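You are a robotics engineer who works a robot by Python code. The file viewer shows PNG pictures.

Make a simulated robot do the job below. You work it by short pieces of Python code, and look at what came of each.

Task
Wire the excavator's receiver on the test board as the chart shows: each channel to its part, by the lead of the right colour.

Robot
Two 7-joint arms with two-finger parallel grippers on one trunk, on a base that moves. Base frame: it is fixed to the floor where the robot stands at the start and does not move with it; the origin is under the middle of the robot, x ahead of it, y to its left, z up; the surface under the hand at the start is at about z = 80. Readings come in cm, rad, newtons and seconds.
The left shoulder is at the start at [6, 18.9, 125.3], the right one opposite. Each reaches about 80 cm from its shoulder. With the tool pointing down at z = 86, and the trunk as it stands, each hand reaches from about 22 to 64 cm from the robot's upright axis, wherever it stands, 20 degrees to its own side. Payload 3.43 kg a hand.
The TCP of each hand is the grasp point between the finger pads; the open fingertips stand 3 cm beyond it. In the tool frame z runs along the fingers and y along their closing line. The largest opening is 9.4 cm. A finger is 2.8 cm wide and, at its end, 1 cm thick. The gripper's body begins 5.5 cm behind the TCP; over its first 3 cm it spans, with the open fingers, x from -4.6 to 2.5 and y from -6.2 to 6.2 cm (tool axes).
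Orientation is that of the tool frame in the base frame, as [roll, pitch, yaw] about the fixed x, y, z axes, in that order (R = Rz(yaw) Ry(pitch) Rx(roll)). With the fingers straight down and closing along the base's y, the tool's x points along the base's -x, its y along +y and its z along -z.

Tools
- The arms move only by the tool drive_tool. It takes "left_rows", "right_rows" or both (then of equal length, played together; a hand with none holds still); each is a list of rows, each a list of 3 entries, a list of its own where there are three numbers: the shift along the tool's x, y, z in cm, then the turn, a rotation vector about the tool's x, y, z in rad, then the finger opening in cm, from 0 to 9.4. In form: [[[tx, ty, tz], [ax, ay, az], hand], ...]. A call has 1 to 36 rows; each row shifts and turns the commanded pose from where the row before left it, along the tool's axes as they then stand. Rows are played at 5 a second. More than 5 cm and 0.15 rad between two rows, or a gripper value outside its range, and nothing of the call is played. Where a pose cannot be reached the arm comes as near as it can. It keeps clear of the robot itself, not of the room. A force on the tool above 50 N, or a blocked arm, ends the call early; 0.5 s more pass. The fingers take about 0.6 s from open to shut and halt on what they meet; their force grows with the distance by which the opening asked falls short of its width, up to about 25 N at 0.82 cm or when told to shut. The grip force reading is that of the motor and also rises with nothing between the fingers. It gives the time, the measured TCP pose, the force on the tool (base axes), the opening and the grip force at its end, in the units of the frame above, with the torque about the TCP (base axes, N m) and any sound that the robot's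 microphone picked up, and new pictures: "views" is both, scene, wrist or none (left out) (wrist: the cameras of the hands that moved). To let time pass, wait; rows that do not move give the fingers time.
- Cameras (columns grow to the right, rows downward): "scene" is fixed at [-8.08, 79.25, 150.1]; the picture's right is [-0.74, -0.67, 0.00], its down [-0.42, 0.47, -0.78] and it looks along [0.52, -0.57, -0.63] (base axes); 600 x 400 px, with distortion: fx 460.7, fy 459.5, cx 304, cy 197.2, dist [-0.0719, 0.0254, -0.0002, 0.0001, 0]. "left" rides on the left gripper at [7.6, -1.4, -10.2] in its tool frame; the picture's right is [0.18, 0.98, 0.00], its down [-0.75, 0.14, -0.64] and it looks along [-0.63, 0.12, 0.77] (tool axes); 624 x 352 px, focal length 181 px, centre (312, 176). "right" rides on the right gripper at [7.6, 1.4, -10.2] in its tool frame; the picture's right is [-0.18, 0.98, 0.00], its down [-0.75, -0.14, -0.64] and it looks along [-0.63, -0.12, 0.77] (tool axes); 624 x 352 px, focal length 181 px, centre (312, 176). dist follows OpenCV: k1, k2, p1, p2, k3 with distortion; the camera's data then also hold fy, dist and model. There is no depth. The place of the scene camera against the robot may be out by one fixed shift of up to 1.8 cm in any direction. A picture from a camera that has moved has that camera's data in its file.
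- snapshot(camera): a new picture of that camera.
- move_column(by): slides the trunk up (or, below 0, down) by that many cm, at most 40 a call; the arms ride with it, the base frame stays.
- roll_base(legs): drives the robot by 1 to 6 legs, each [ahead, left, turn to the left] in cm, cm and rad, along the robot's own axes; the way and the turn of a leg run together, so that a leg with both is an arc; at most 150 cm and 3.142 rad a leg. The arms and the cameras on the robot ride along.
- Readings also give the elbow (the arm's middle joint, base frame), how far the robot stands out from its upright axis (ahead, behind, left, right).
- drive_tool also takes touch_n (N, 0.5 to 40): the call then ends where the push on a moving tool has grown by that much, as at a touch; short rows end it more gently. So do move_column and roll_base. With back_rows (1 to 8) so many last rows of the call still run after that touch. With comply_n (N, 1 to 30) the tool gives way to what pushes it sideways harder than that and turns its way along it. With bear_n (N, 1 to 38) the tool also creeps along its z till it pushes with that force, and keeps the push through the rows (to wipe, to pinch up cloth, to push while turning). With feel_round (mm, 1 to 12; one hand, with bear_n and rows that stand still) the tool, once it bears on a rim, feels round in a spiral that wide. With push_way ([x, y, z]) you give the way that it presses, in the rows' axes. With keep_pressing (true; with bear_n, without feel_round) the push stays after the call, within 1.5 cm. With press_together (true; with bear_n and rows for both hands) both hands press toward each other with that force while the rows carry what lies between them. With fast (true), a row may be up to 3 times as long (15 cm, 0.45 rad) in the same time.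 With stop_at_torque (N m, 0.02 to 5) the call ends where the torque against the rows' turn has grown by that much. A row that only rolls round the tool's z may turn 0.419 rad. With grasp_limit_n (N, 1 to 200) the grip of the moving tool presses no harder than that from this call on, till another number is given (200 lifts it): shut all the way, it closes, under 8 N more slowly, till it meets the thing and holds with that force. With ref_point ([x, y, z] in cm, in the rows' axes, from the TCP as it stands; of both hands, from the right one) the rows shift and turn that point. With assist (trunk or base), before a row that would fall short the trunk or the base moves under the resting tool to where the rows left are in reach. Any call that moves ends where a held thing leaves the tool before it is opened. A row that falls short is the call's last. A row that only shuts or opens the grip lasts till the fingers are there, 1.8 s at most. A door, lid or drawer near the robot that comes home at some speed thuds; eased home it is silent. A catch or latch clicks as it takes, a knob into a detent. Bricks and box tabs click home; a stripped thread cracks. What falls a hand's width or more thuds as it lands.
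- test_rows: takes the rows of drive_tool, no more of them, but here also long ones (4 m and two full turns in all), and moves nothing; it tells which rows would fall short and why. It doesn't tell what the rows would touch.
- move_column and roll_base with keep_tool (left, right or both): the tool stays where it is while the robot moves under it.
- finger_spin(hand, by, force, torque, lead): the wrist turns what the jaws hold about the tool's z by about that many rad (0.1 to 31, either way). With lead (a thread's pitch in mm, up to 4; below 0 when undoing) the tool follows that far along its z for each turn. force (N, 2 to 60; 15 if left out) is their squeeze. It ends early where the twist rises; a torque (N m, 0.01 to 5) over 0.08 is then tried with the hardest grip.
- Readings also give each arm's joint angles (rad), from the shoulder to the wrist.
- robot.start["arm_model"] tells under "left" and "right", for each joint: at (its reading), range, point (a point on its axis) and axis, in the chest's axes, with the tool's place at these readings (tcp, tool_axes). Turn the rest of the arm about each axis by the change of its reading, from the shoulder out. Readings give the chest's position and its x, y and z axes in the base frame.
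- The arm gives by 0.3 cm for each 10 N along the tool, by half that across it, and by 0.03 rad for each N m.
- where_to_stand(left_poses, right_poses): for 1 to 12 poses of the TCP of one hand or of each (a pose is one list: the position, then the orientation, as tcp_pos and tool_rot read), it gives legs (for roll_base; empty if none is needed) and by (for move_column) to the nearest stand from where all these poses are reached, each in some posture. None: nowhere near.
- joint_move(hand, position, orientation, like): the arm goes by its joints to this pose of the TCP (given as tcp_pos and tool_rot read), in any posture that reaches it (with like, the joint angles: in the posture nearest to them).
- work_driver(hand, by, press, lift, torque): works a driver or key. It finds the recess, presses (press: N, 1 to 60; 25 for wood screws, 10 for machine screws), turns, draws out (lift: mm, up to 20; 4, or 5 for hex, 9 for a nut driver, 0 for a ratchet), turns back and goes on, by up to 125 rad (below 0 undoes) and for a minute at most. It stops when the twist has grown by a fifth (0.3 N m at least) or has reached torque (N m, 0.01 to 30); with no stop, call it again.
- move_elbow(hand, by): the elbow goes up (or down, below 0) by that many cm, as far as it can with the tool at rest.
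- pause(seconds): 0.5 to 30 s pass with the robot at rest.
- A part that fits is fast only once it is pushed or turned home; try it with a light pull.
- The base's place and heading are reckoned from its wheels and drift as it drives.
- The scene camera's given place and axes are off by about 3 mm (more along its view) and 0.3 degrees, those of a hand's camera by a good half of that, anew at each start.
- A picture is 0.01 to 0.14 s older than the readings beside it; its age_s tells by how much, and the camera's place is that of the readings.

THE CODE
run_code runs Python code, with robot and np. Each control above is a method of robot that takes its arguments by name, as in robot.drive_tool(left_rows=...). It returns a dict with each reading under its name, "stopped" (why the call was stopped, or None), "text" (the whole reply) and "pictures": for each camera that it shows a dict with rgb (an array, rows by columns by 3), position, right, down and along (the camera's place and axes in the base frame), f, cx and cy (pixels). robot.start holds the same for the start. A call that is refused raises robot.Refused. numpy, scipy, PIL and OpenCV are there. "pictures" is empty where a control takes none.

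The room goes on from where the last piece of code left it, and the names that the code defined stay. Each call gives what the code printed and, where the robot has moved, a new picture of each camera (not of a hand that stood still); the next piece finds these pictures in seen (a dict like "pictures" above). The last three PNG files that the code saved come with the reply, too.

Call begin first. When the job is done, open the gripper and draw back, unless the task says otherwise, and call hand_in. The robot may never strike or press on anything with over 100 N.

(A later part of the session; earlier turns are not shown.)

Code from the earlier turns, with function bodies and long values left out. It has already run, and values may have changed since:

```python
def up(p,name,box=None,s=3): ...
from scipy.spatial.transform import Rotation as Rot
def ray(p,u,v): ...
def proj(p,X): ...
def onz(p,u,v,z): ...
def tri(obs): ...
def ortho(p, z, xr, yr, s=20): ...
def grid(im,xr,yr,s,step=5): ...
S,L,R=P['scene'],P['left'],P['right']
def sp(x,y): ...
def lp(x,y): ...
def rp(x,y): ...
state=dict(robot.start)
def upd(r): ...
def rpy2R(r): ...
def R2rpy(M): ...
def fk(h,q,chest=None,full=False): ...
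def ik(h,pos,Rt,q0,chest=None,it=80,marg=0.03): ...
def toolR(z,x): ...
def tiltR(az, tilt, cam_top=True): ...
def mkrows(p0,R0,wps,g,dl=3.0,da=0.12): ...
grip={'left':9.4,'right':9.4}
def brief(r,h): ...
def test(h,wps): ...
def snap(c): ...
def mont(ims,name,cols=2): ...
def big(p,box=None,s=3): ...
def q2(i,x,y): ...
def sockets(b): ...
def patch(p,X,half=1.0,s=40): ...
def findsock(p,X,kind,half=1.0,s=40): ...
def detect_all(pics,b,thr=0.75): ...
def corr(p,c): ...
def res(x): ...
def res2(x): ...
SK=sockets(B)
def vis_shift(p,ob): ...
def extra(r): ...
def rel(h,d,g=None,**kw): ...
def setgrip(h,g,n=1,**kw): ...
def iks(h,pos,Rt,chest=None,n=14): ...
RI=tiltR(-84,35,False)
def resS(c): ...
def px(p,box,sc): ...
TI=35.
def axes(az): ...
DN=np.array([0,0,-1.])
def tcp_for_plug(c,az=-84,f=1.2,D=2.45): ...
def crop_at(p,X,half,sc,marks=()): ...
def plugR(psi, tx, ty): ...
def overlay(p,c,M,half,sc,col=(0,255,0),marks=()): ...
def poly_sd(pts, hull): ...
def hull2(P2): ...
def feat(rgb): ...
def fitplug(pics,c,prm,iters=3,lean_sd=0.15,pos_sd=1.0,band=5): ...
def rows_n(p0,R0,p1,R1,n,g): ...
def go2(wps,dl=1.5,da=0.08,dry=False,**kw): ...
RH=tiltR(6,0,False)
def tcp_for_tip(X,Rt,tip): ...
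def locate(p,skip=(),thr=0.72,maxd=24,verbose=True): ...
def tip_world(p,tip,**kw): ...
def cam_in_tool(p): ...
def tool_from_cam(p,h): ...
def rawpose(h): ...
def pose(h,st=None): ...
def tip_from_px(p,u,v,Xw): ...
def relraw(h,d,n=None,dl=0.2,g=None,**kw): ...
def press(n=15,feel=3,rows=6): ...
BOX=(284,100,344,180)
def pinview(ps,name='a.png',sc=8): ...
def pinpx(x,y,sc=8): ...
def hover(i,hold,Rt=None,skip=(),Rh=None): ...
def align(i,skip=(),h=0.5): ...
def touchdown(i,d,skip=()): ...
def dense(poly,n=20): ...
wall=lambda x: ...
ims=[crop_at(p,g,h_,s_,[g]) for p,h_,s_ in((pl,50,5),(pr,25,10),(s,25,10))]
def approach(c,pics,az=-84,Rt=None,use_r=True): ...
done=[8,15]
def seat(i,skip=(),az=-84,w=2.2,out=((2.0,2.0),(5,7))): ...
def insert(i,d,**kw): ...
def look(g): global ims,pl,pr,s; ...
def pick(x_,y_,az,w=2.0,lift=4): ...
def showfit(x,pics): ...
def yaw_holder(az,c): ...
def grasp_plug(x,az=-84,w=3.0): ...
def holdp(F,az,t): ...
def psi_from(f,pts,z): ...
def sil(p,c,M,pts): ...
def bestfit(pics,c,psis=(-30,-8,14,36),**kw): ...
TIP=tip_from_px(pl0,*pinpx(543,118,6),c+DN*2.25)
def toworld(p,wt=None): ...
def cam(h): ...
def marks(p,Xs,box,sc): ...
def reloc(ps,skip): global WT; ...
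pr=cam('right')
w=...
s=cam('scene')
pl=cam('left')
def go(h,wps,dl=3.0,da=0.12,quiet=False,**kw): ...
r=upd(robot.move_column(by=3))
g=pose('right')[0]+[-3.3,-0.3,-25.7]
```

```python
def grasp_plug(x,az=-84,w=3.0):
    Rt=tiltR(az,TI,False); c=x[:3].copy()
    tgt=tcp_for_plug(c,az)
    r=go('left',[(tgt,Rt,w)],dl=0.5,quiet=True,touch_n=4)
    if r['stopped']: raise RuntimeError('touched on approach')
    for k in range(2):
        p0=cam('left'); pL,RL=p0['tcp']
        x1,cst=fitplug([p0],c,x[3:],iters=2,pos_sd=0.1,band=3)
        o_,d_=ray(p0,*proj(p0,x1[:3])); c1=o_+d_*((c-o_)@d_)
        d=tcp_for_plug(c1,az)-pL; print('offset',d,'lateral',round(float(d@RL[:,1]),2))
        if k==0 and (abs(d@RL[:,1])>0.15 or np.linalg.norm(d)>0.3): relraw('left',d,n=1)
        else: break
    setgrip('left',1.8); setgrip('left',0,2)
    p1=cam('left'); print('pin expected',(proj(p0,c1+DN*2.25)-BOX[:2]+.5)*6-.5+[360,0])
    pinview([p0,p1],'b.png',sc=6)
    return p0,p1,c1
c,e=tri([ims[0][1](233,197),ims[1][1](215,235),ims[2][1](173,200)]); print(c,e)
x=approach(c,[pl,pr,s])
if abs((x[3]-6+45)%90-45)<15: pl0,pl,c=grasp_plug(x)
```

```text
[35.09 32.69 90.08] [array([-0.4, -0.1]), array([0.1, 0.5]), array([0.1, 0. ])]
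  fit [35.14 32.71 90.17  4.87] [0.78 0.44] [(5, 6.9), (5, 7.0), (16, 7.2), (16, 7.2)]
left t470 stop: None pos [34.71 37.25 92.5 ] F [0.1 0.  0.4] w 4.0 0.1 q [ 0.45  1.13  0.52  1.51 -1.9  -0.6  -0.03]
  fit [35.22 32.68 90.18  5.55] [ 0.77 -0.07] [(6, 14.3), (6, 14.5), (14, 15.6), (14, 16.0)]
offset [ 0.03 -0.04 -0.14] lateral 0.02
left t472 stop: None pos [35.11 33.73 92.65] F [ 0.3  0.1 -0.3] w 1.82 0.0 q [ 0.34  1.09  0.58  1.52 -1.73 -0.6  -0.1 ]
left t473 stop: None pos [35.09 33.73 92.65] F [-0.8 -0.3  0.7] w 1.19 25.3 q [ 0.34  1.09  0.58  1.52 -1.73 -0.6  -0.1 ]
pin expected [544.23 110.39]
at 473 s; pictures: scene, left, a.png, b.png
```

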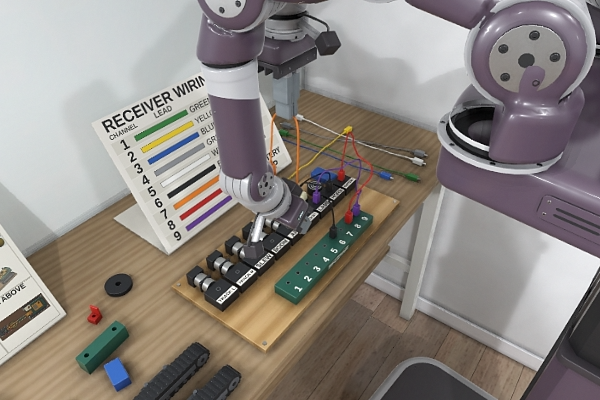

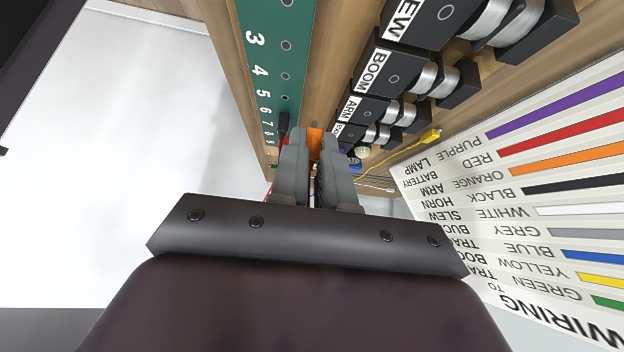

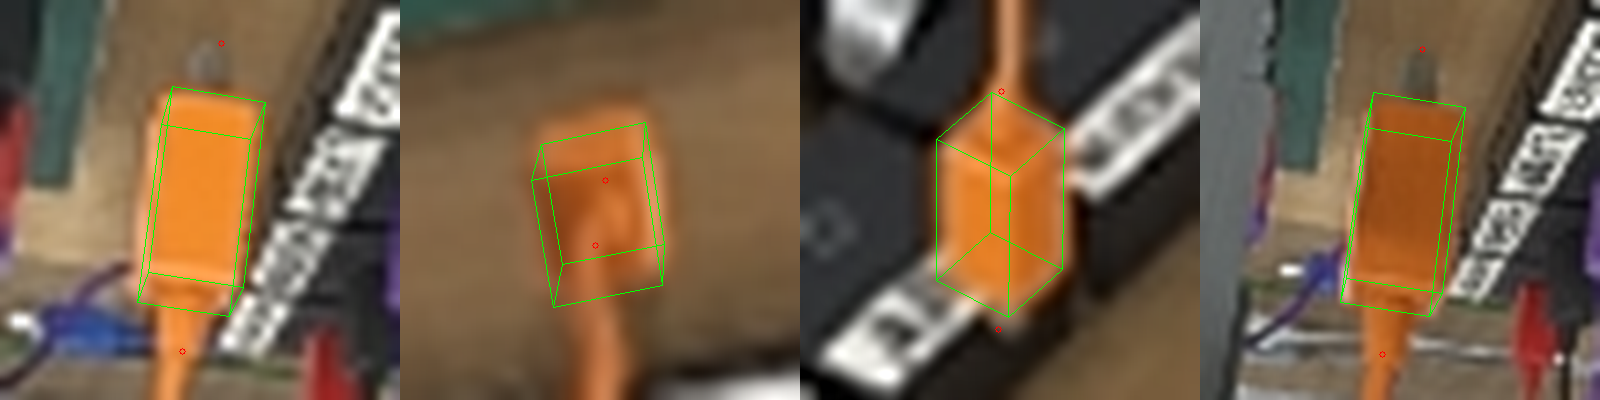

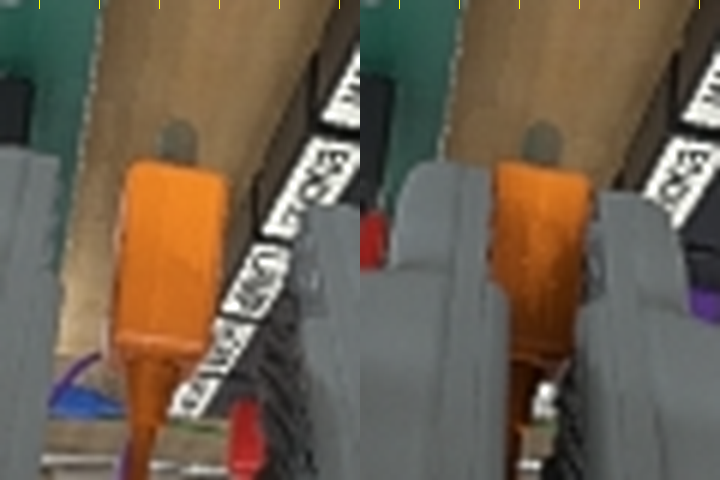

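```python
TIP=tip_from_px(pl0,*pinpx(542,119,6),c+DN*2.25); print(TIP)
i=6; AZ=6; Rt=tiltR(AZ,35,False); Rm=tiltR(-40,35,False)
w=[((tcp_for_tip([30,31,88],Rm,TIP),Rm),([37,32,111],RH)),((tcp_for_tip([29,22,87],Rt,TIP),Rt),([37,30,106.5],RH)),((tcp_for_tip(SK[i]+[-0.5,0,2.2],Rt,TIP),Rt),([37.5,30,106],RH))]
go2(w,dry=True,da=0.1)
def armpts(h,pos,Rr,q0):
    # world -> reading frame is nearly identity
    q,e=ik(h,np.array(pos),Rr,q0); return q,fk(h,q,full=True)[2]
def segd(a,b,c_,d_):
    t=np.linspace(0,1,25)[:,None]; A_=a+(b-a)*t; C_=c_+(d_-c_)*t; return np.linalg.norm(A_[:,None]-C_[None],axis=2).min()
def armgap(w):
    ql,qr=state['left_joint angles'],state['right_joint angles']
    for wl,wr in w:
        wl=wl or pose('left'); wr=wr or pose('right')
        ql,Pl=armpts('left',*wl,ql); qr,Pr=armpts('right',*wr,qr)
        Ls=[Pl[1],Pl[2],Pl[3],Pl[5],np.array(wl[0])-7*wl[1][:,2]]; Rs=[Pr[1],Pr[2],Pr[3],Pr[5],np.array(wr[0])-7*wr[1][:,2]]
        print(' gap',round(min(segd(Ls[a],Ls[a+1],Rs[b],Rs[b+1]) for a in range(4) for b in range(4)),1),'elbows',Pl[3],Pr[3])
armgap(w)
```

```text
[ 1.63 -0.    4.64]
20 left hand would fall short: row 16 (row 16: the arm would meet the robot's body; short by 0.9 cm and 0.07 rad; another posture of the arm reaches the last pose; with assist the robot looks for a place from which the rows are in reach)
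 gap 13.7 elbows [ 28.11  41.87 135.44] [ 22.71  16.73 149.  ]
 gap 9.9 elbows [ 20.6   15.26 134.86] [ 23.82  16.72 146.84]
 gap 8.2 elbows [ 23.58  17.47 133.69] [ 24.16  16.77 146.27]
at 473 s; pictures: scene
```

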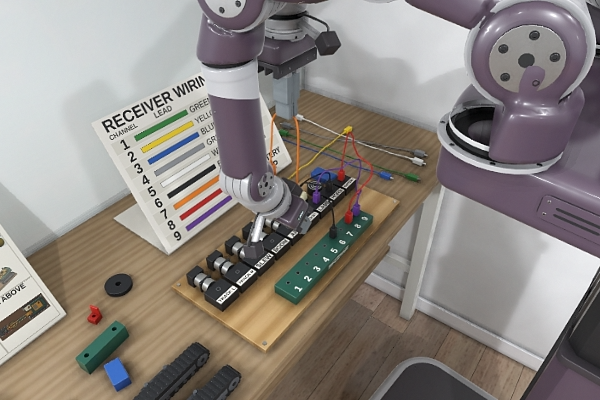

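```python
from scipy.spatial import cKDTree
def boxpts(lo,hi,st=0.7):
    g=[np.linspace(a,b,max(2,int(np.ceil((b-a)/st))+1)) for a,b in zip(lo,hi)]
    P_=np.stack(np.meshgrid(*g,indexing='ij'),-1).reshape(-1,3); m=((P_==np.array(lo))|(P_==np.array(hi))).any(1); return P_[m]
def cyl(a,b,r,st=1.2):
    a,b=np.array(a,float),np.array(b,float); z=(b-a)/np.linalg.norm(b-a); x=np.cross(z,[0.3,0.5,0.81]); x/=np.linalg.norm(x); y=np.cross(z,x)
    t=np.linspace(0,1,int(np.linalg.norm(b-a)/st)+2); an=np.linspace(0,2*np.pi,int(2*np.pi*r/st),endpoint=False)
    return (a+t[:,None,None]*(b-a)+r*(np.cos(an)[None,:,None]*x+np.sin(an)[None,:,None]*y)).reshape(-1,3)
def handpts(h,w):
    sy=-1.4 if h=='left' else 1.4
    return np.r_[boxpts([-1.4,-w/2-1.5,-5.5],[1.4,w/2+1.5,3]),boxpts([-2.6,-6.2,-12],[2.6,6.2,-5.5]),boxpts([-5,-2.5,-14],[-2,2.5,-6]),cyl([0,0,-12],[0,0,-25],5.2),boxpts([6,sy-2,-13.5],[10.5,sy+2,-8.5])]
def robopts(h,pos,Rr,q0,w):
    q,P_=armpts(h,pos,Rr,q0)
    return q,np.r_[handpts(h,w)@Rr.T+pos,cyl(P_[5],P_[3],5.3),cyl(P_[3],P_[2],5.8),cyl(P_[2],P_[1],6)]
def gaps(w,n=3,wl_=None):
    ql,qr=state['left_joint angles'],state['right_joint angles']; cl,cr=pose('left'),pose('right'); out=[]
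    for wl,wr in w:
        wl=wl or cl; wr=wr or cr; m=[]
        for t in np.linspace(0,1,n+1)[1:]:
            ip=lambda a,b:(a[0]+(np.array(b[0])-a[0])*t,a[1]@Rot.from_rotvec(Rot.from_matrix(a[1].T@b[1]).as_rotvec()*t).as_matrix())
            ql,A_=robopts('left',*ip(cl,wl),ql,wl_ or max(grip['left'],1.2)); qr,C_=robopts('right',*ip(cr,wr),qr,max(grip['right'],.3))
            m.append(cKDTree(A_).query(C_)[0].min())
        out.append(round(float(min(m)),1)); cl,cr=(np.array(wl[0],float),wl[1]),(np.array(wr[0],float),wr[1])
    print('hand gaps',out); return min(out)
A_=handpts('left',3)@tiltR(-94,35,False).T+[35.2,24.0,91]; hp=holdp([37.5,24.5,101],30,15); C_=handpts('right',.3)@hp[1].T+hp[0]
print('known touch',cKDTree(A_).query(C_)[0].min())
Rh=tiltR(22,0,False)
w=[((tcp_for_tip([29.5,30,88],RI,TIP),RI),([42,29,112],Rh)),((tcp_for_tip([29.5,22,86],RI,TIP),RI),([43,27,106],Rh)),((tcp_for_tip(SK[i]+[0,0,1.8],RI,TIP),RI),([43.5,27,105],Rh))]
go2(w,dry=True); gaps(w)
```

```text
known touch 0.05617553341500804
14 every row is in reach
hand gaps [3.2, 3.1, 2.3]
at 473 s; pictures: scene
```

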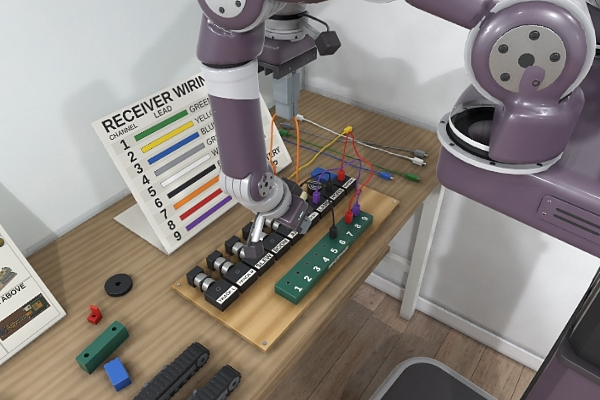

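```python
w=[((tcp_for_tip([29.5,30,88],RI,TIP),RI),([42,28.5,112],Rh)),((tcp_for_tip([29.5,22,86],RI,TIP),RI),([43.5,26,106],Rh)),((tcp_for_tip(SK[i]+[0,0,1.8],RI,TIP),RI),([44,26,104.5],Rh))]
if gaps(w)>2:
    go2(w,dl=0.8,touch_n=4)
    d=align(i,done)
```

```text
hand gaps [3.3, 4.1, 3.2]
left t482 stop: None pos [32.9  23.13 89.56] F [-0.9  0.   0.5] w 1.19 24.9 q [ 0.01  1.1   0.77  1.43 -1.26 -0.64 -0.27]
right t482 stop: None pos [ 43.97  25.95 104.2 ] F [ 0.  -0.5  0.4] w 0.22 24.9 q [-0.63  0.98  0.37  1.11  0.    0.69  0.25]
 seen [(13, 0.84), (14, 0.85)] rms 0.02
 tip by readings [33.22 22.09 84.84] by picture [33.06 21.99 84.84]
left t482 stop: None pos [33.19 23.56 88.76] F [0.5 0.  0.2] w 1.19
 seen [(4, 0.84), (13, 0.87), (14, 0.83)] rms 0.07
 tip by readings [33.33 22.25 84.03] by picture [33.28 22.18 83.87]
left to go [-0.06  0.03 -0.7 ]
at 482 s; pictures: scene, right, left, a.png
```

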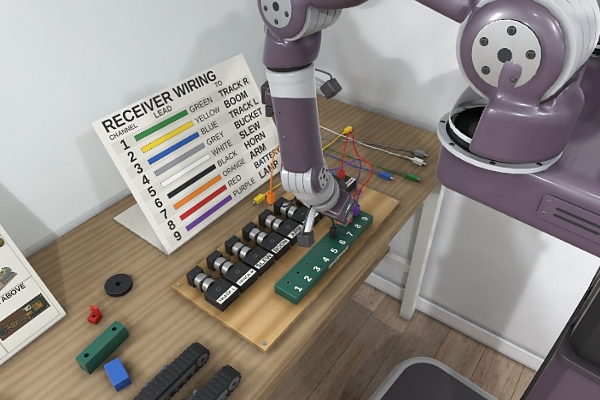

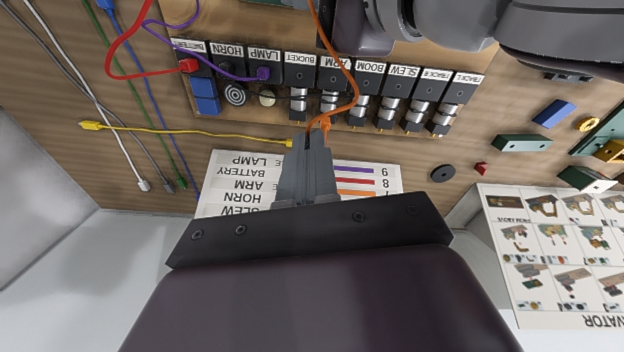

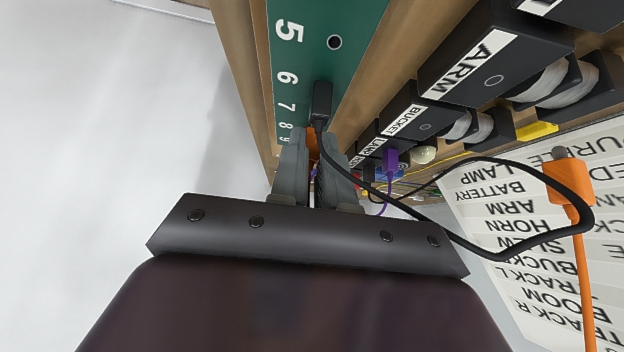

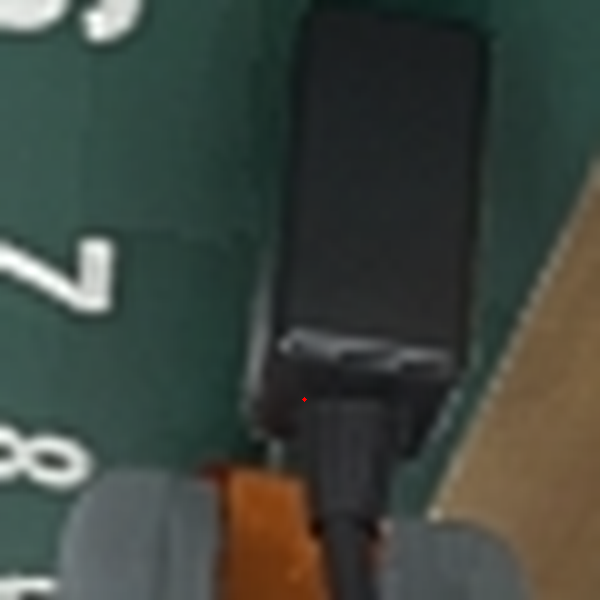

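```python
insert(6,d,w=2.2,out=((1.0,2.0),(2.5,4.5)))
gaps([((pose('left')[0]+[-3,4,3],RI),None),((pose('left')[0]+[-3,14,5],RI),None)])
```

```text
left t483 stop: None pos [33.17 23.56 88.78] F [-0.2 -0.1 -0.2] w 1.19
left t485 stop: stopped in row 10 (left hand): the force on the tool changed by as muc pos [33.23 23.71 87.77] F [-0.5 -1.9  1.1] w 1.19
 seen [(4, 0.8), (13, 0.83), (14, 0.78)] rms 0.04
 tip by readings [33.37 22.39 83.04] by picture [33.17 22.23 83.03]
socket - tip [ 0.06 -0.02  0.14]
t489 stop: stopped in row 6 (left hand): it sank and bears again, or is held from two sides; the commanded pose is now the measured one pos [33.1  23.66 86.86] F [-1.3  0.4  0.4] w 1.19
   >> ['the left tool went since the first touch: [0.0, -0.02, -0.65]', 'heard: snap']
 seen [(4, 0.82), (13, 0.79), (14, 0.74)] rms 0.07
 tip by readings [33.24 22.33 82.12] by picture [33.18 22.19 82.08]
socket - tip [0.04 0.01 1.1 ]
left t491 stop: None pos [33.07 23.67 87.07] F [ 0.3 -0.9 -1.1] w 1.19
PULL DID NOT HOLD
hand gaps [4.7, 9.3]
at 491 s; pictures: scene, left, a.png
```

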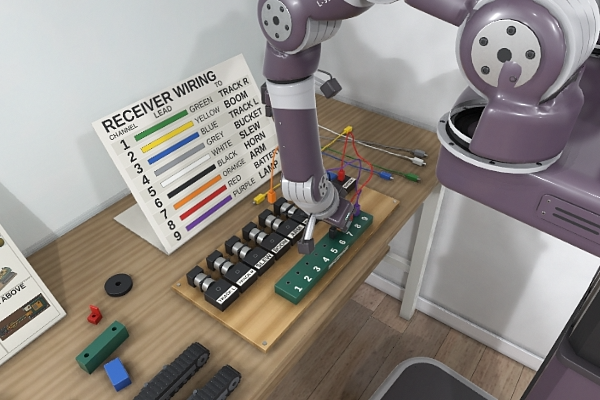

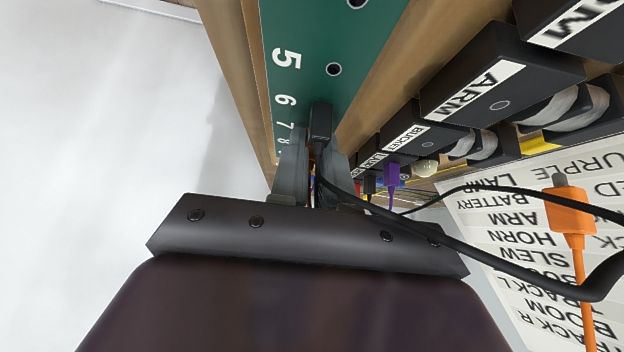

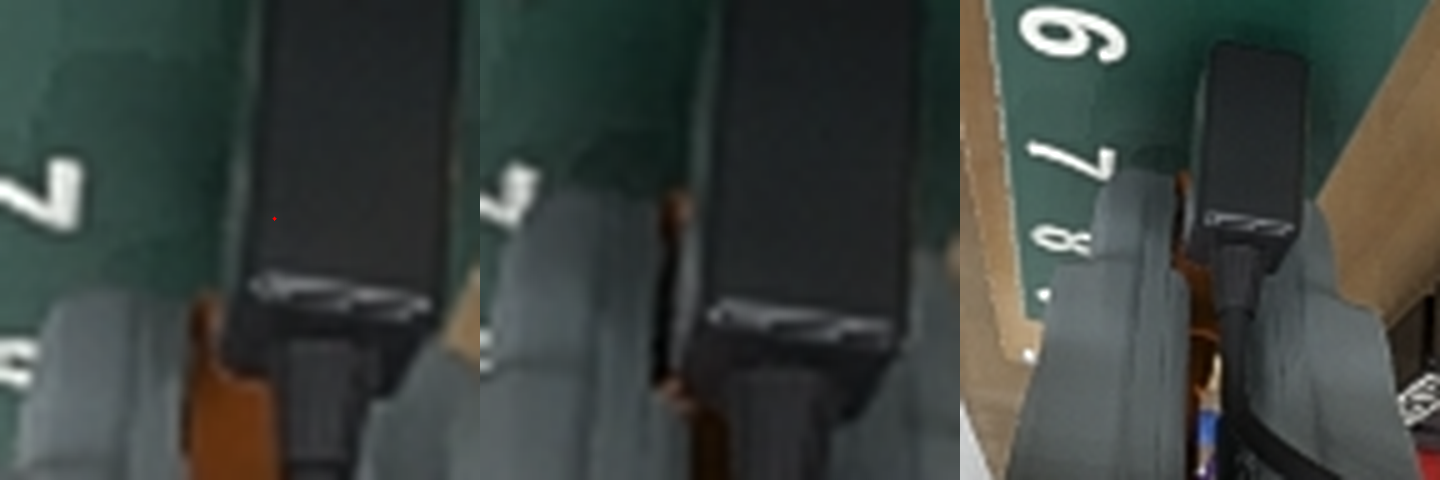

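```python
r=press(14,0,6)
r=relraw('left',[0,0,0.6],dl=0.05,touch_n=3); print(r['stopped'])
p=cam('left'); T=tip_world(p,TIP,skip=done+[6]); print(SK[6]-T)
```

```text
t492 stop: None pos [33.12 23.72 86.86] F [-2.  -1.4 13.9] w 1.19
left t493 stop: stopped in row 2 (left hand): the force on the tool changed by as much pos [33.02 23.65 86.91] F [-0.6 -1.8  0.7] w 1.19
stopped in row 2 (left hand): the force on the tool changed by as much as was asked; the commanded pose now lies on the row's line, as far along as the tool got
 seen [(4, 0.84), (13, 0.81)] rms 0.05
 tip by readings [33.17 22.3  82.19] by picture [33.16 22.2  82.09]
[0.06 0.   1.08]
at 493 s; pictures: scene
```

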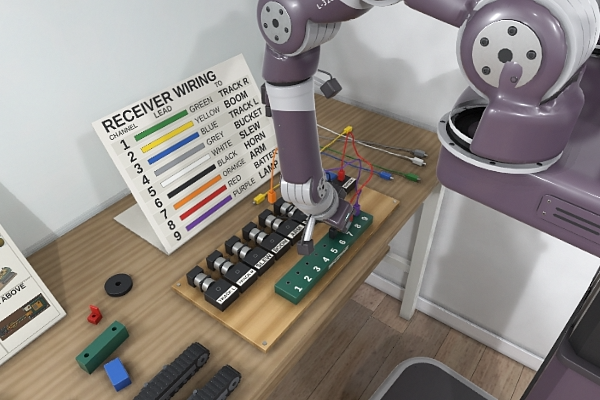

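```python
def pulltest(maxn=8,lim=-3.0):
    Rr=pose('left')[1]; g_=grip['left']; Fs=[]
    for k in range(maxn):
        r=upd(robot.drive_tool(left_rows=[[list(map(float,Rr.T@[0,0,0.06])),[0,0,0],g_]]+[[[0,0,0],[0,0,0],g_]]*4)); extra(r)
        Fs.append(r['left_force'][2])
        if Fs[-1]<lim: break
    print('pull Fz',Fs); return Fs[-1]<lim
pulltest()
p=cam('left'); T=tip_world(p,TIP,skip=done+[6]); print(SK[6]-T)
```

```text
pull Fz [0.5, 0.5, 0.0, -0.5, -1.1, -2.1, -1.9, -0.5]
 seen [(4, 0.83), (13, 0.82)] rms 0.05
 tip by readings [33.24 22.28 82.39] by picture [33.17 22.19 82.3 ]
[0.05 0.01 0.88]
at 502 s; pictures: scene
```

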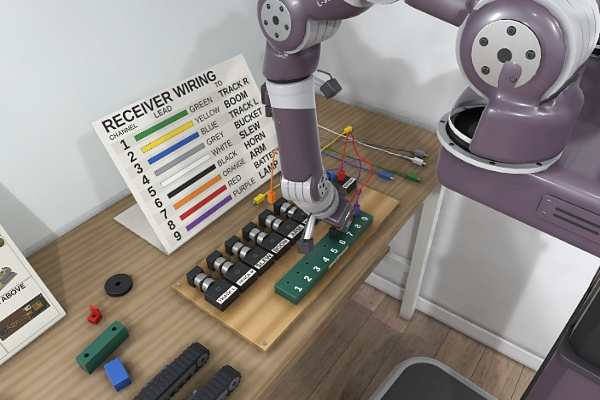

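```python
r=press(12,0,8)
p=cam('left'); T=tip_world(p,TIP,skip=done+[6]); print(SK[6]-T)
```

```text
t504 stop: None pos [33.06 23.74 86.83] F [-3.7 -0.7 11.5] w 1.18
 seen [(4, 0.82), (13, 0.79)] rms 0.05
 tip by readings [33.22 22.36 82.11] by picture [33.19 22.17 82.07]
[0.04 0.04 1.11]
at 504 s; pictures: scene
```

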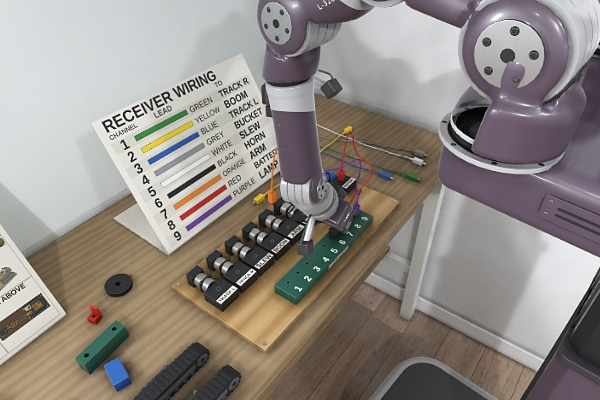

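```python
Rr=pose('left')[1]; log=[]
for k in range(17):
    r=upd(robot.drive_tool(left_rows=[[list(map(float,Rr.T@[0,0,0.07])),[0,0,0],0.]]+[[[0,0,0],[0,0,0],0.]]*3)); extra(r)
    log.append((round(float(pose('left')[0][2]),2),r['left_force'][2]))
print(log)
p=cam('left'); T=tip_world(p,TIP,skip=done+[6]); print(SK[6]-T)
```

```text
>> ['heard: pop']
[(86.83, 8.7), (86.85, 4.5), (86.85, 2.4), (86.86, 2.2), (86.9, 5.1), (86.91, 3.2), (86.83, -0.3), (86.83, -0.2), (86.9, -0.6), (86.94, -1.1), (86.95, -1.6), (86.97, -0.6), (87.32, -0.9), (87.25, -1.8), (87.6, -0.3), (87.63, 2.0), (87.62, -0.2)]
 seen [(4, 0.83), (13, 0.83)] rms 0.03
 tip by readings [33.23 22.27 82.89] by picture [33.17 22.22 82.84]
[ 0.06 -0.02  0.33]
at 521 s; pictures: scene, left
```

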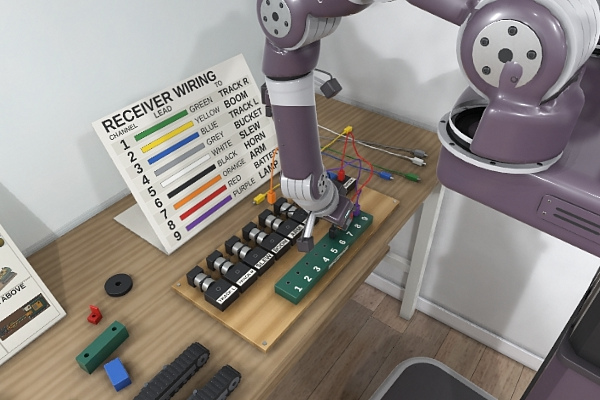

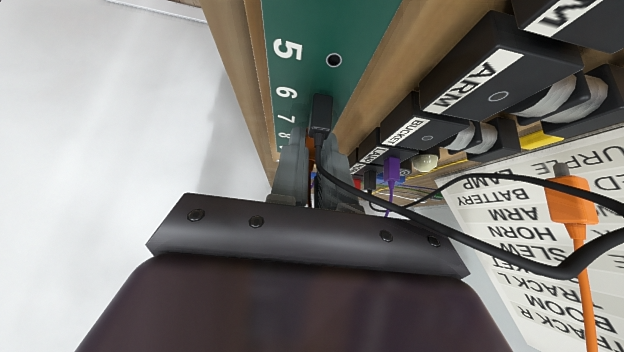

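```python
HEARD=[]
def upd(r):
    for k,v in r.items():
        if k not in('pictures','text'): state[k]=v
    for l in r['text'].split('\n'):
        if l.startswith('heard'): HEARD.append((r.get('t'),l)); print('   !!',r.get('t'),l)
    return r
def extra(r):
    ex=[l for l in r['text'].split('\n') if l and not l.startswith(('left_','right_','chest','trunk','robot x','stands','t:','left joints','right joints','stopped','heard'))]
    if ex: print('   >>',ex)
def seat(i,skip=(),az=-84,w=2.2,out=((2.0,2.0),(5,7))):
    r=press(15,3); snapd='snap' in r['text']
    p=cam('left'); T=tip_world(p,TIP,skip=tuple(skip)+(i,)); print('socket - tip',SK[i]-T)
    im=crop_at(p,SK[i],24,10)[0]
    if not snapd: print('NO SNAP'); return im,False
    press(8,0,4)
    setgrip('left',w,2)
    pL,RL=pose('left')
    go('left',[(pL-axes(az)*out[0][0]+[0,0,out[0][1]],RL),(pL-axes(az)*out[1][0]+[0,0,out[1][1]],RL)],dl=0.5,quiet=True,touch_n=4)
    return im,True
im,ok=seat(6,done,w=2.4,out=((0.8,2.0),(2.0,4.5)))
if ok:
    done.append(6)
    w=[((pose('left')[0]+[-3,3,3],RI),None),((pose('left')[0]+[-3,12,6],RI),None)]
    if gaps(w)>2: go('left',[a[0] for a in w],dl=1,quiet=True)
pl=cam('left'); pr=cam('right')
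mont([big(pl,(240,40,624,260),2.3),big(pr,(150,0,450,200),2.5)],'a.png',2)
```

```text
!! 524.6 heard: snap
t525 stop: stopped in row 6 (left hand): it sank and bears again, or is held from two sides; the commanded pose is now the measured one pos [33.12 23.71 86.83] F [-1.1  0.   0.6] w 1.19
   >> ['the left tool went since the first touch: [0.01, 0.02, -0.59]']
 seen [(4, 0.82), (13, 0.82)] rms 0.06
 tip by readings [33.27 22.31 82.12] by picture [33.17 22.18 82.09]
socket - tip [0.06 0.02 1.08]
t526 stop: None pos [32.99 23.78 86.92] F [-1.8 -1.8 10.9] w 1.18
left t527 stop: None pos [33.16 23.46 86.81] F [-0.6  0.4 -0.2] w 2.39 0.0 q [ 0.03  1.22  0.73  1.34 -1.31 -0.66 -0.25]
hand gaps [5.3, 7.9]
at 533 s; pictures: scene, left, a.png
```

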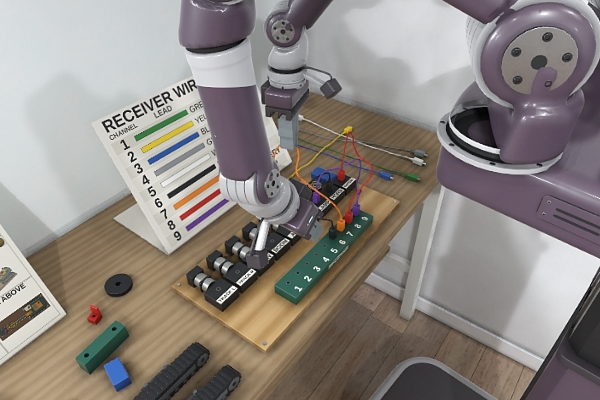

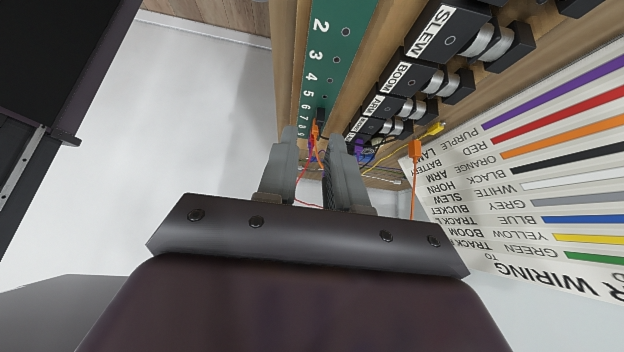

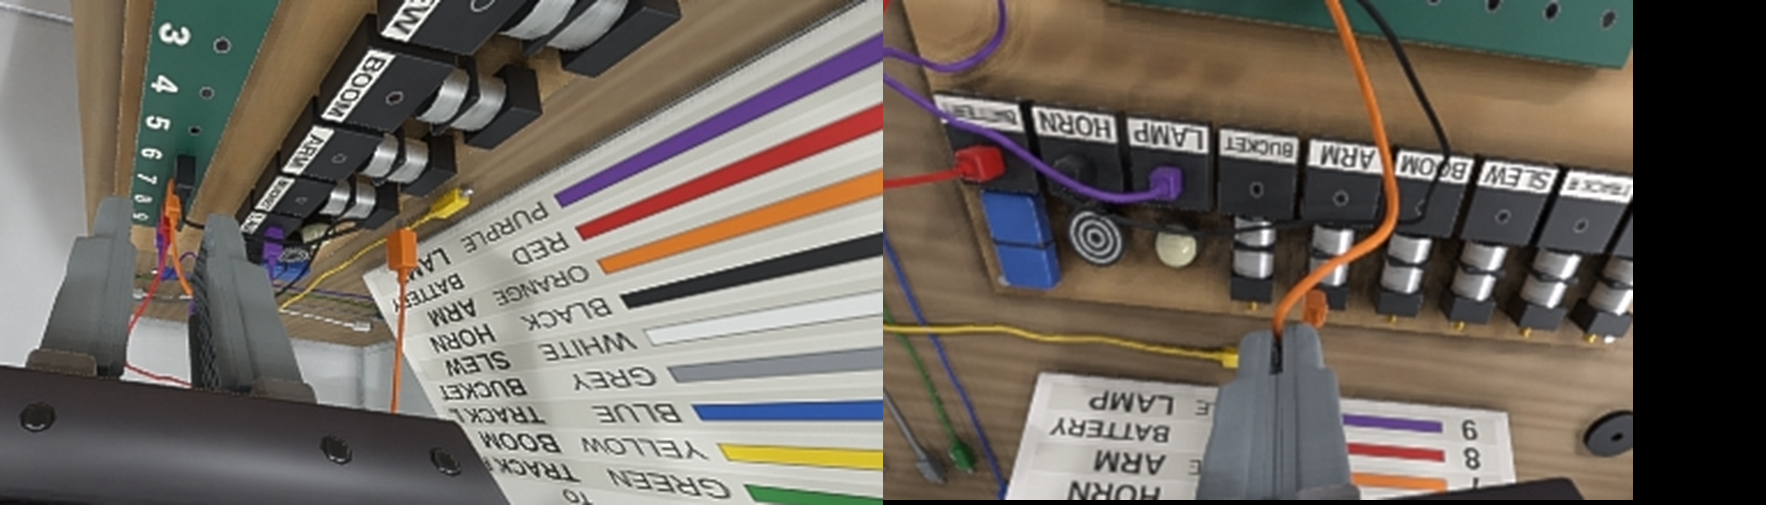

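```python
relraw('right',[0,1.5,1],dl=0.5)
g=pose('right')[0]+[3.3,1.4,-16.7]
w=[(([36,44,98],RI,4),None),((tcp_for_plug(g)-axes(-84)*10+[0,0,2.5],RI),None)]
if gaps(w)>2: go('left',[a[0] for a in w],dl=2,quiet=True)
upd(robot.pause(seconds=2)); look(g)
```

```text
right t534 stop: None pos [ 44.17  27.68 105.17] F [-0.1  0.   0.2] w 0.22
hand gaps [10.1, 9.5]
at 540 s; pictures: scene, right, left, a.png
```

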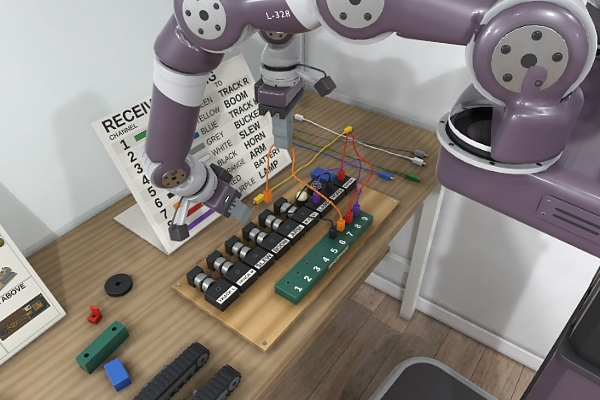

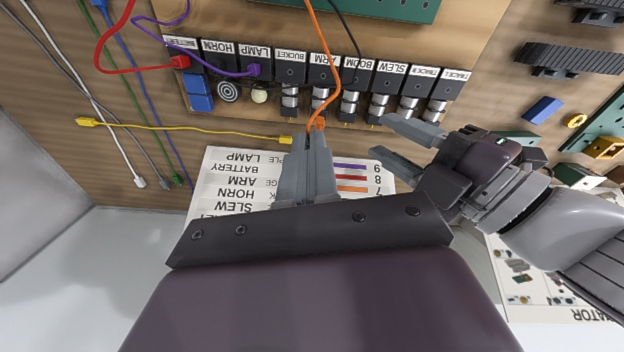

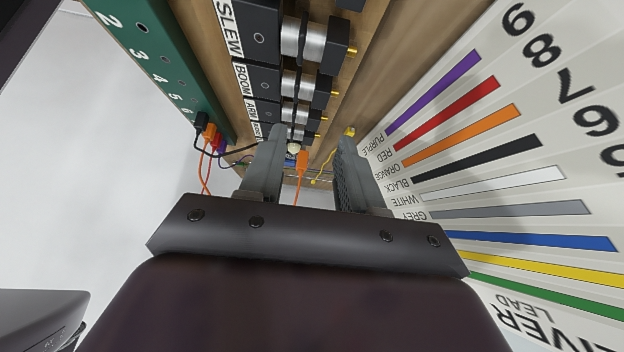

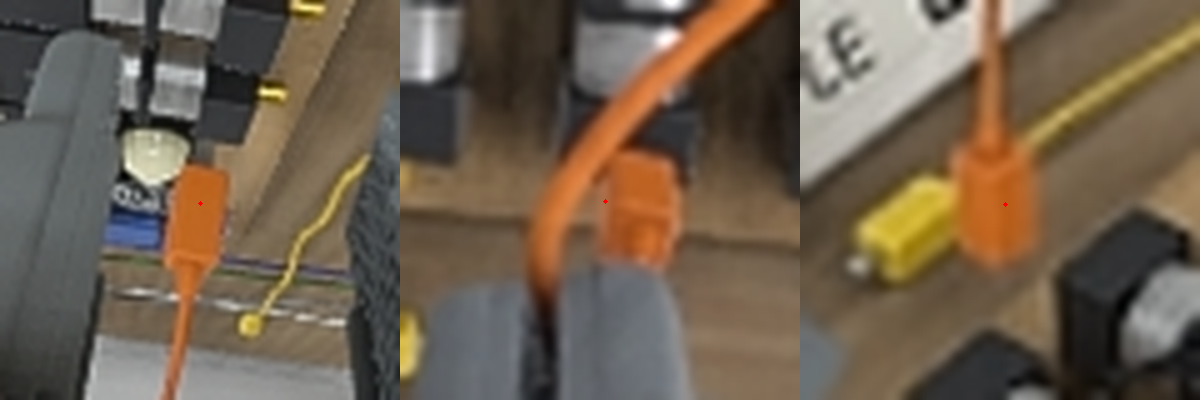

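```python
c,e=tri([ims[0][1](197,217),ims[1][1](241,208),ims[2][1](194,205)]); print(c,e)
x=approach(c,[pl,pr,s])
if gaps([((tcp_for_plug(x[:3]),RI),None)],wl_=3)>1.2 and abs((x[3]-6+45)%90-45)<16: pl0,pl,c=grasp_plug(x)
```

```text
[47.24 29.69 89.03] [array([-0.7, -0.7]), array([-0.2,  0. ]), array([-0.4, -0.4])]
  fit [47.36 29.57 89.09 13.23] [ 0.76 -1.55] [(13, 19.0), (13, 19.1), (4, 19.2), (4, 19.2)]
left t541 stop: None pos [46.85 34.1  91.39] F [-0.4  0.1  0.2] w 3.99 0.1 q [ 0.26  1.4   0.22  1.21 -2.12 -0.72  0.48]
  fit [47.34 29.58 89.14  1.82] [ 2.37 -0.21] [(2, 21.5), (2, 21.5), (16, 22.6), (16, 22.7)]
hand gaps [1.7]
offset [-0.01 -0.06  0.08] lateral -0.02
left t544 stop: None pos [47.15 30.52 91.31] F [ 0.2 -0.3 -0.1] w 1.78 0.1 q [ 0.18  1.38  0.25  1.22 -2.02 -0.68  0.47]
left t545 stop: None pos [47.11 30.48 91.3 ] F [-0.3  0.  -1.1] w 1.21 25.6 q [ 0.18  1.38  0.25  1.22 -2.02 -0.68  0.47]
pin expected [539.47 125.36]
at 545 s; pictures: scene, left, a.png, b.png
```

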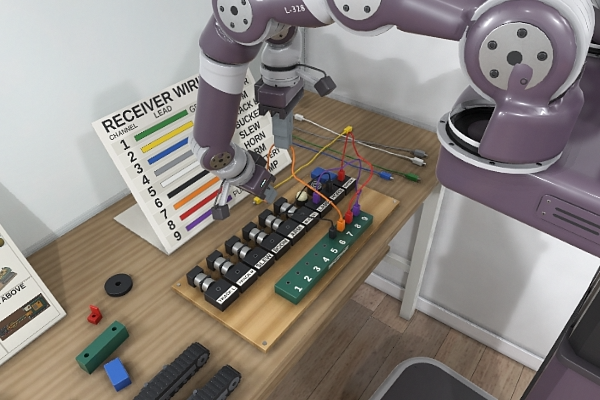

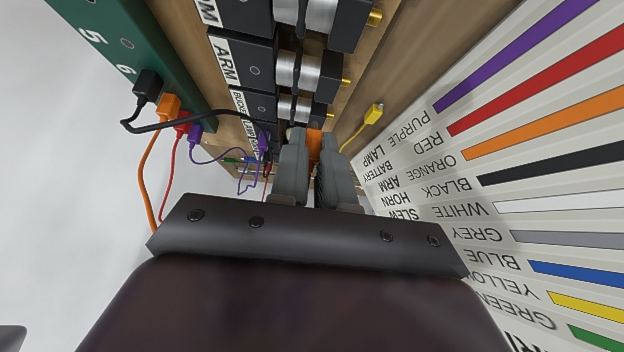

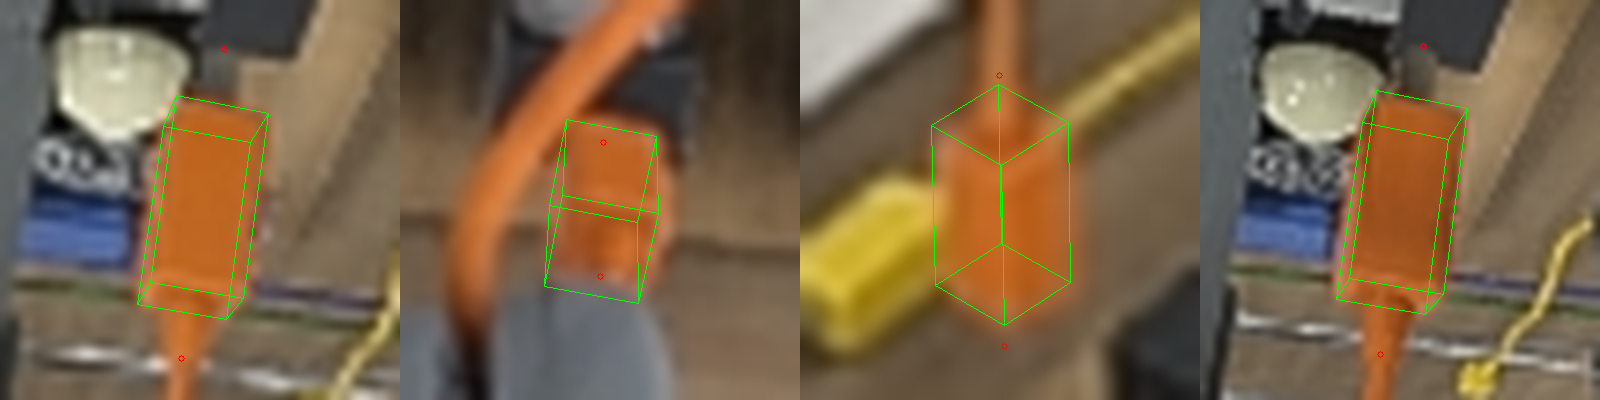

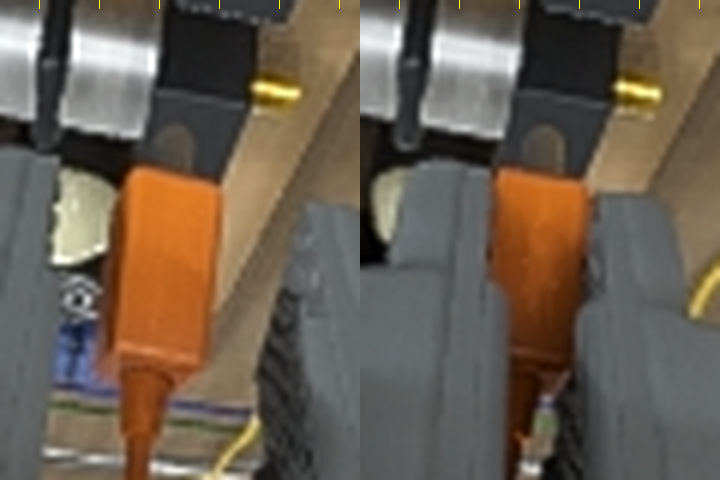

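```python
TIP=tip_from_px(pl0,*pinpx(543,124,6),c+DN*2.25); print(TIP)
i=13
w=[((tcp_for_tip([46,35,86.5],RI,TIP),RI),([44,28.5,101],Rh)),((tcp_for_tip([41.5,35.5,85.2],RI,TIP),RI),([43,29,99],Rh)),((tcp_for_tip(SK[i]+[0,0,1.6],RI,TIP),RI),([43,23.5,98],Rh))]
if gaps(w)>1.5 and go2(w,dry=True):
    go2(w,dl=0.8,touch_n=3)
    d=align(i,done)
```

```text
[1.62 0.02 4.52]
hand gaps [2.4, 4.3, 3.3]
13 every row is in reach
left t552 stop: None pos [41.94 30.1  89.57] F [0.6 0.1 0.4] w 1.21 24.7 q [ 0.2   1.31  0.4   1.32 -1.83 -0.64  0.19]
right t552 stop: None pos [42.87 23.19 98.04] F [-0.3  0.2 -0.4] w 0.19 25.1 q [-0.6   1.05  0.45  1.11  0.01  0.54  0.21]
 seen [(3, 0.84), (12, 0.85), (13, 0.9)] rms 0.1
 tip by readings [42.11 29.21 85.03] by picture [41.99 29.09 84.96]
left t553 stop: None pos [41.87 30.51 88.48] F [ 0.7 -0.3  0.7] w 1.21
 seen [(12, 0.87), (13, 0.85)] rms 0.05
 tip by readings [42.03 29.23 83.86] by picture [41.85 29.13 83.8 ]
left to go [ 0.1  -0.   -0.63]
at 553 s; pictures: scene, right, left, a.png
```

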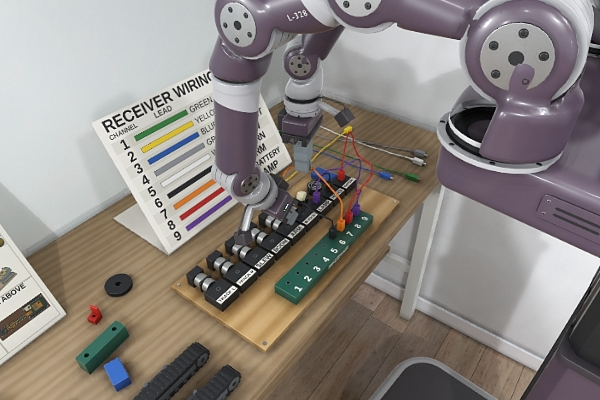

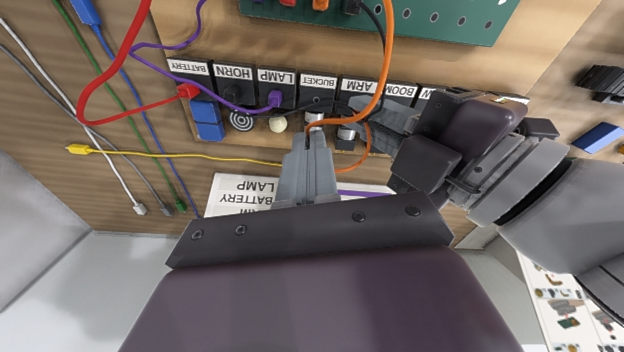

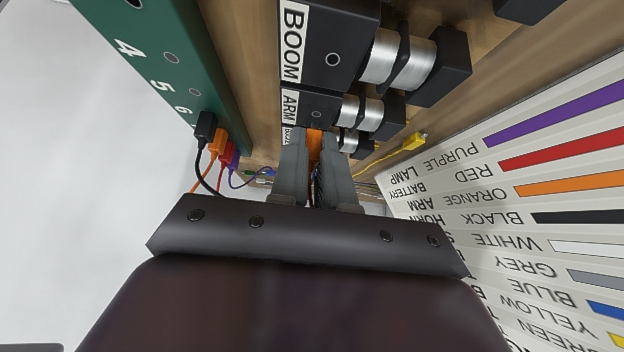

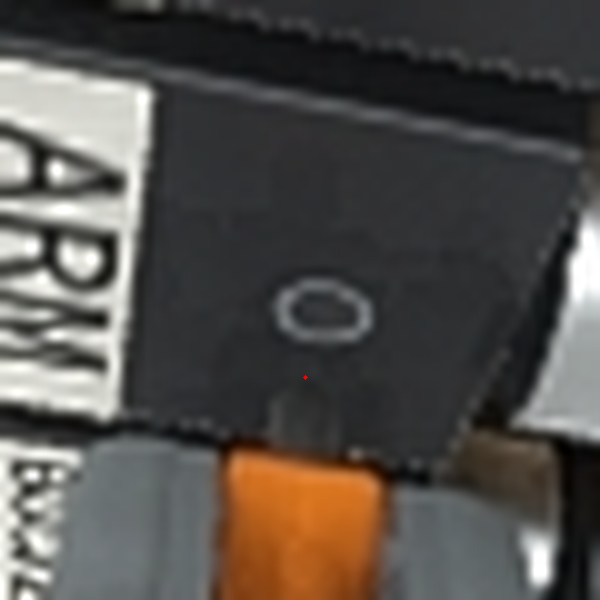

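```python
insert(13,d,w=2.2,out=((2.5,1.5),(7,6)))
```

```text
left t553 stop: None pos [41.91 30.54 88.45] F [-0.5  0.4 -0.1] w 1.21
left t556 stop: stopped in row 10 (left hand): the force on the tool changed by as muc pos [41.88 30.55 87.6 ] F [ 0.1 -1.9  0. ] w 1.21
 seen [(12, 0.88)] rms 0.01
 tip by readings [42.03 29.25 82.98] by picture [41.94 29.27 82.94]
socket - tip [ 0.01 -0.14  0.22]
   !! 559.3 heard: snap
t559 stop: stopped in row 6 (left hand): it sank and bears again, or is held from two sides; the commanded pose is now the measured one pos [41.94 30.56 86.7 ] F [-1.4 -1.4  3.4] w 1.21
   >> ['the left tool went since the first touch: [-0.02, -0.05, -0.81]']
 seen [(12, 0.88)] rms 0.01
 tip by readings [42.06 29.16 82.11] by picture [41.91 29.12 82.12]
socket - tip [0.04 0.01 1.04]
t560 stop: None pos [41.88 30.43 86.68] F [-1.8 -0.9 10.2] w 1.21
left t562 stop: None pos [41.63 30.05 86.64] F [-5.5  1.8  2.9] w 2.08 0.1 q [ 0.21  1.44  0.36  1.21 -1.88 -0.67  0.23]
left t563 stop: stopped in row 2 (left hand): the force on the tool changed by as much as was asked; the commanded pose now lies on the row's line, as far along as the tool got pos [41.6  30.07 86.63] F [-2.2 -1.  -0.6] w 2.14 0.0 q [ 0.21  1.44  0.35  1.21 -1.89 -0.67  0.23]
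  ERR [-0.6   6.87  6.04] 0.008
at 563 s; pictures: scene, left, a.png
```

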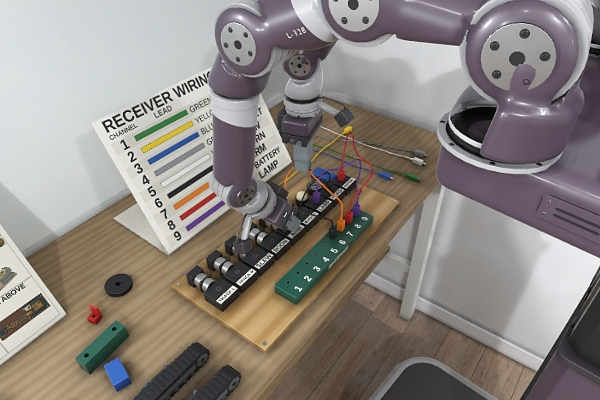

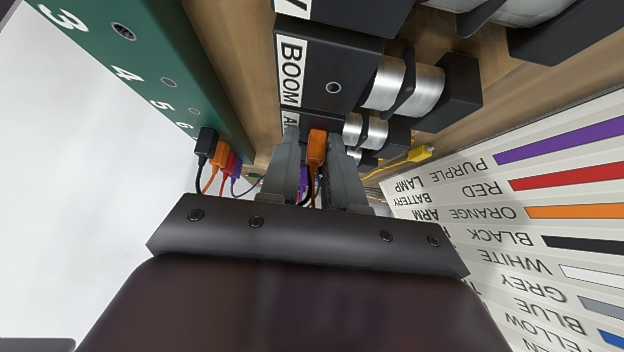

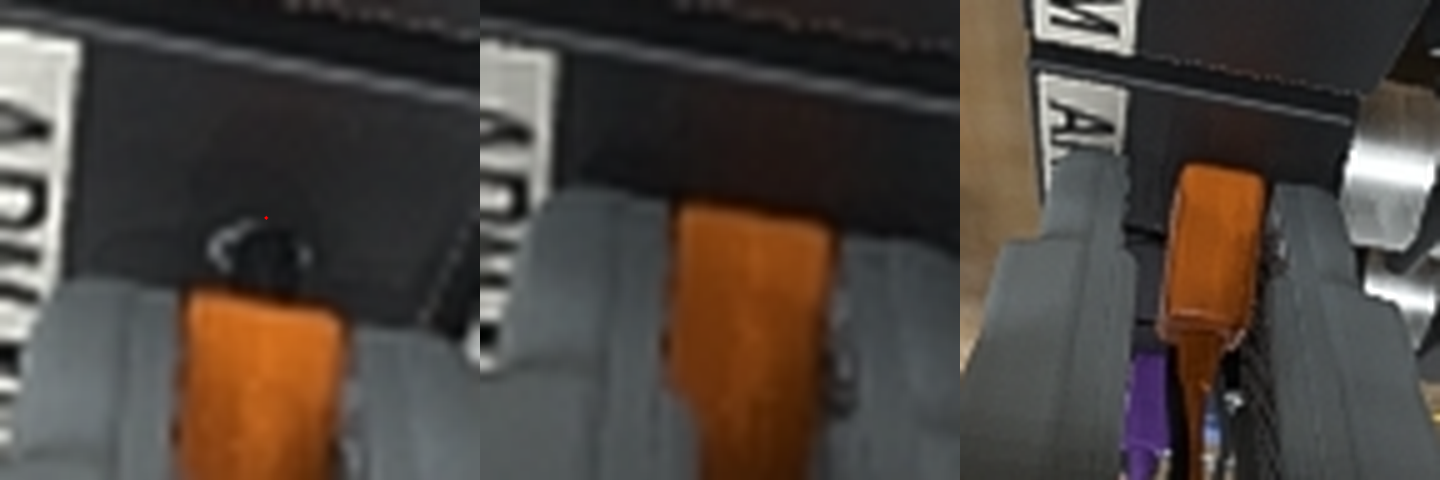

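```python
pL,RL=pose('left')
relraw('left',-axes(-84)*1.6+np.array([0.05,0,1.2]),dl=0.3,touch_n=8)
pL,RL=pose('left')
go('left',[(pL-axes(-84)*2+[0.2,0,1.5],RL),(pL-axes(-84)*8+[0,0,6],RL,4)],dl=1,quiet=True)
pl=cam('left'); pr=cam('right')
mont([big(pl,(200,20,420,200),2.7),big(pr,(200,0,450,200),2.5)],'a.png',2); print(done)
```

```text
left t565 stop: None pos [41.6  32.2  87.92] F [-0.9 -0.7 -0.2] w 2.19
[8, 15, 17, 7, 16, 5, 6, 13]
at 567 s; pictures: scene, left, a.png
```

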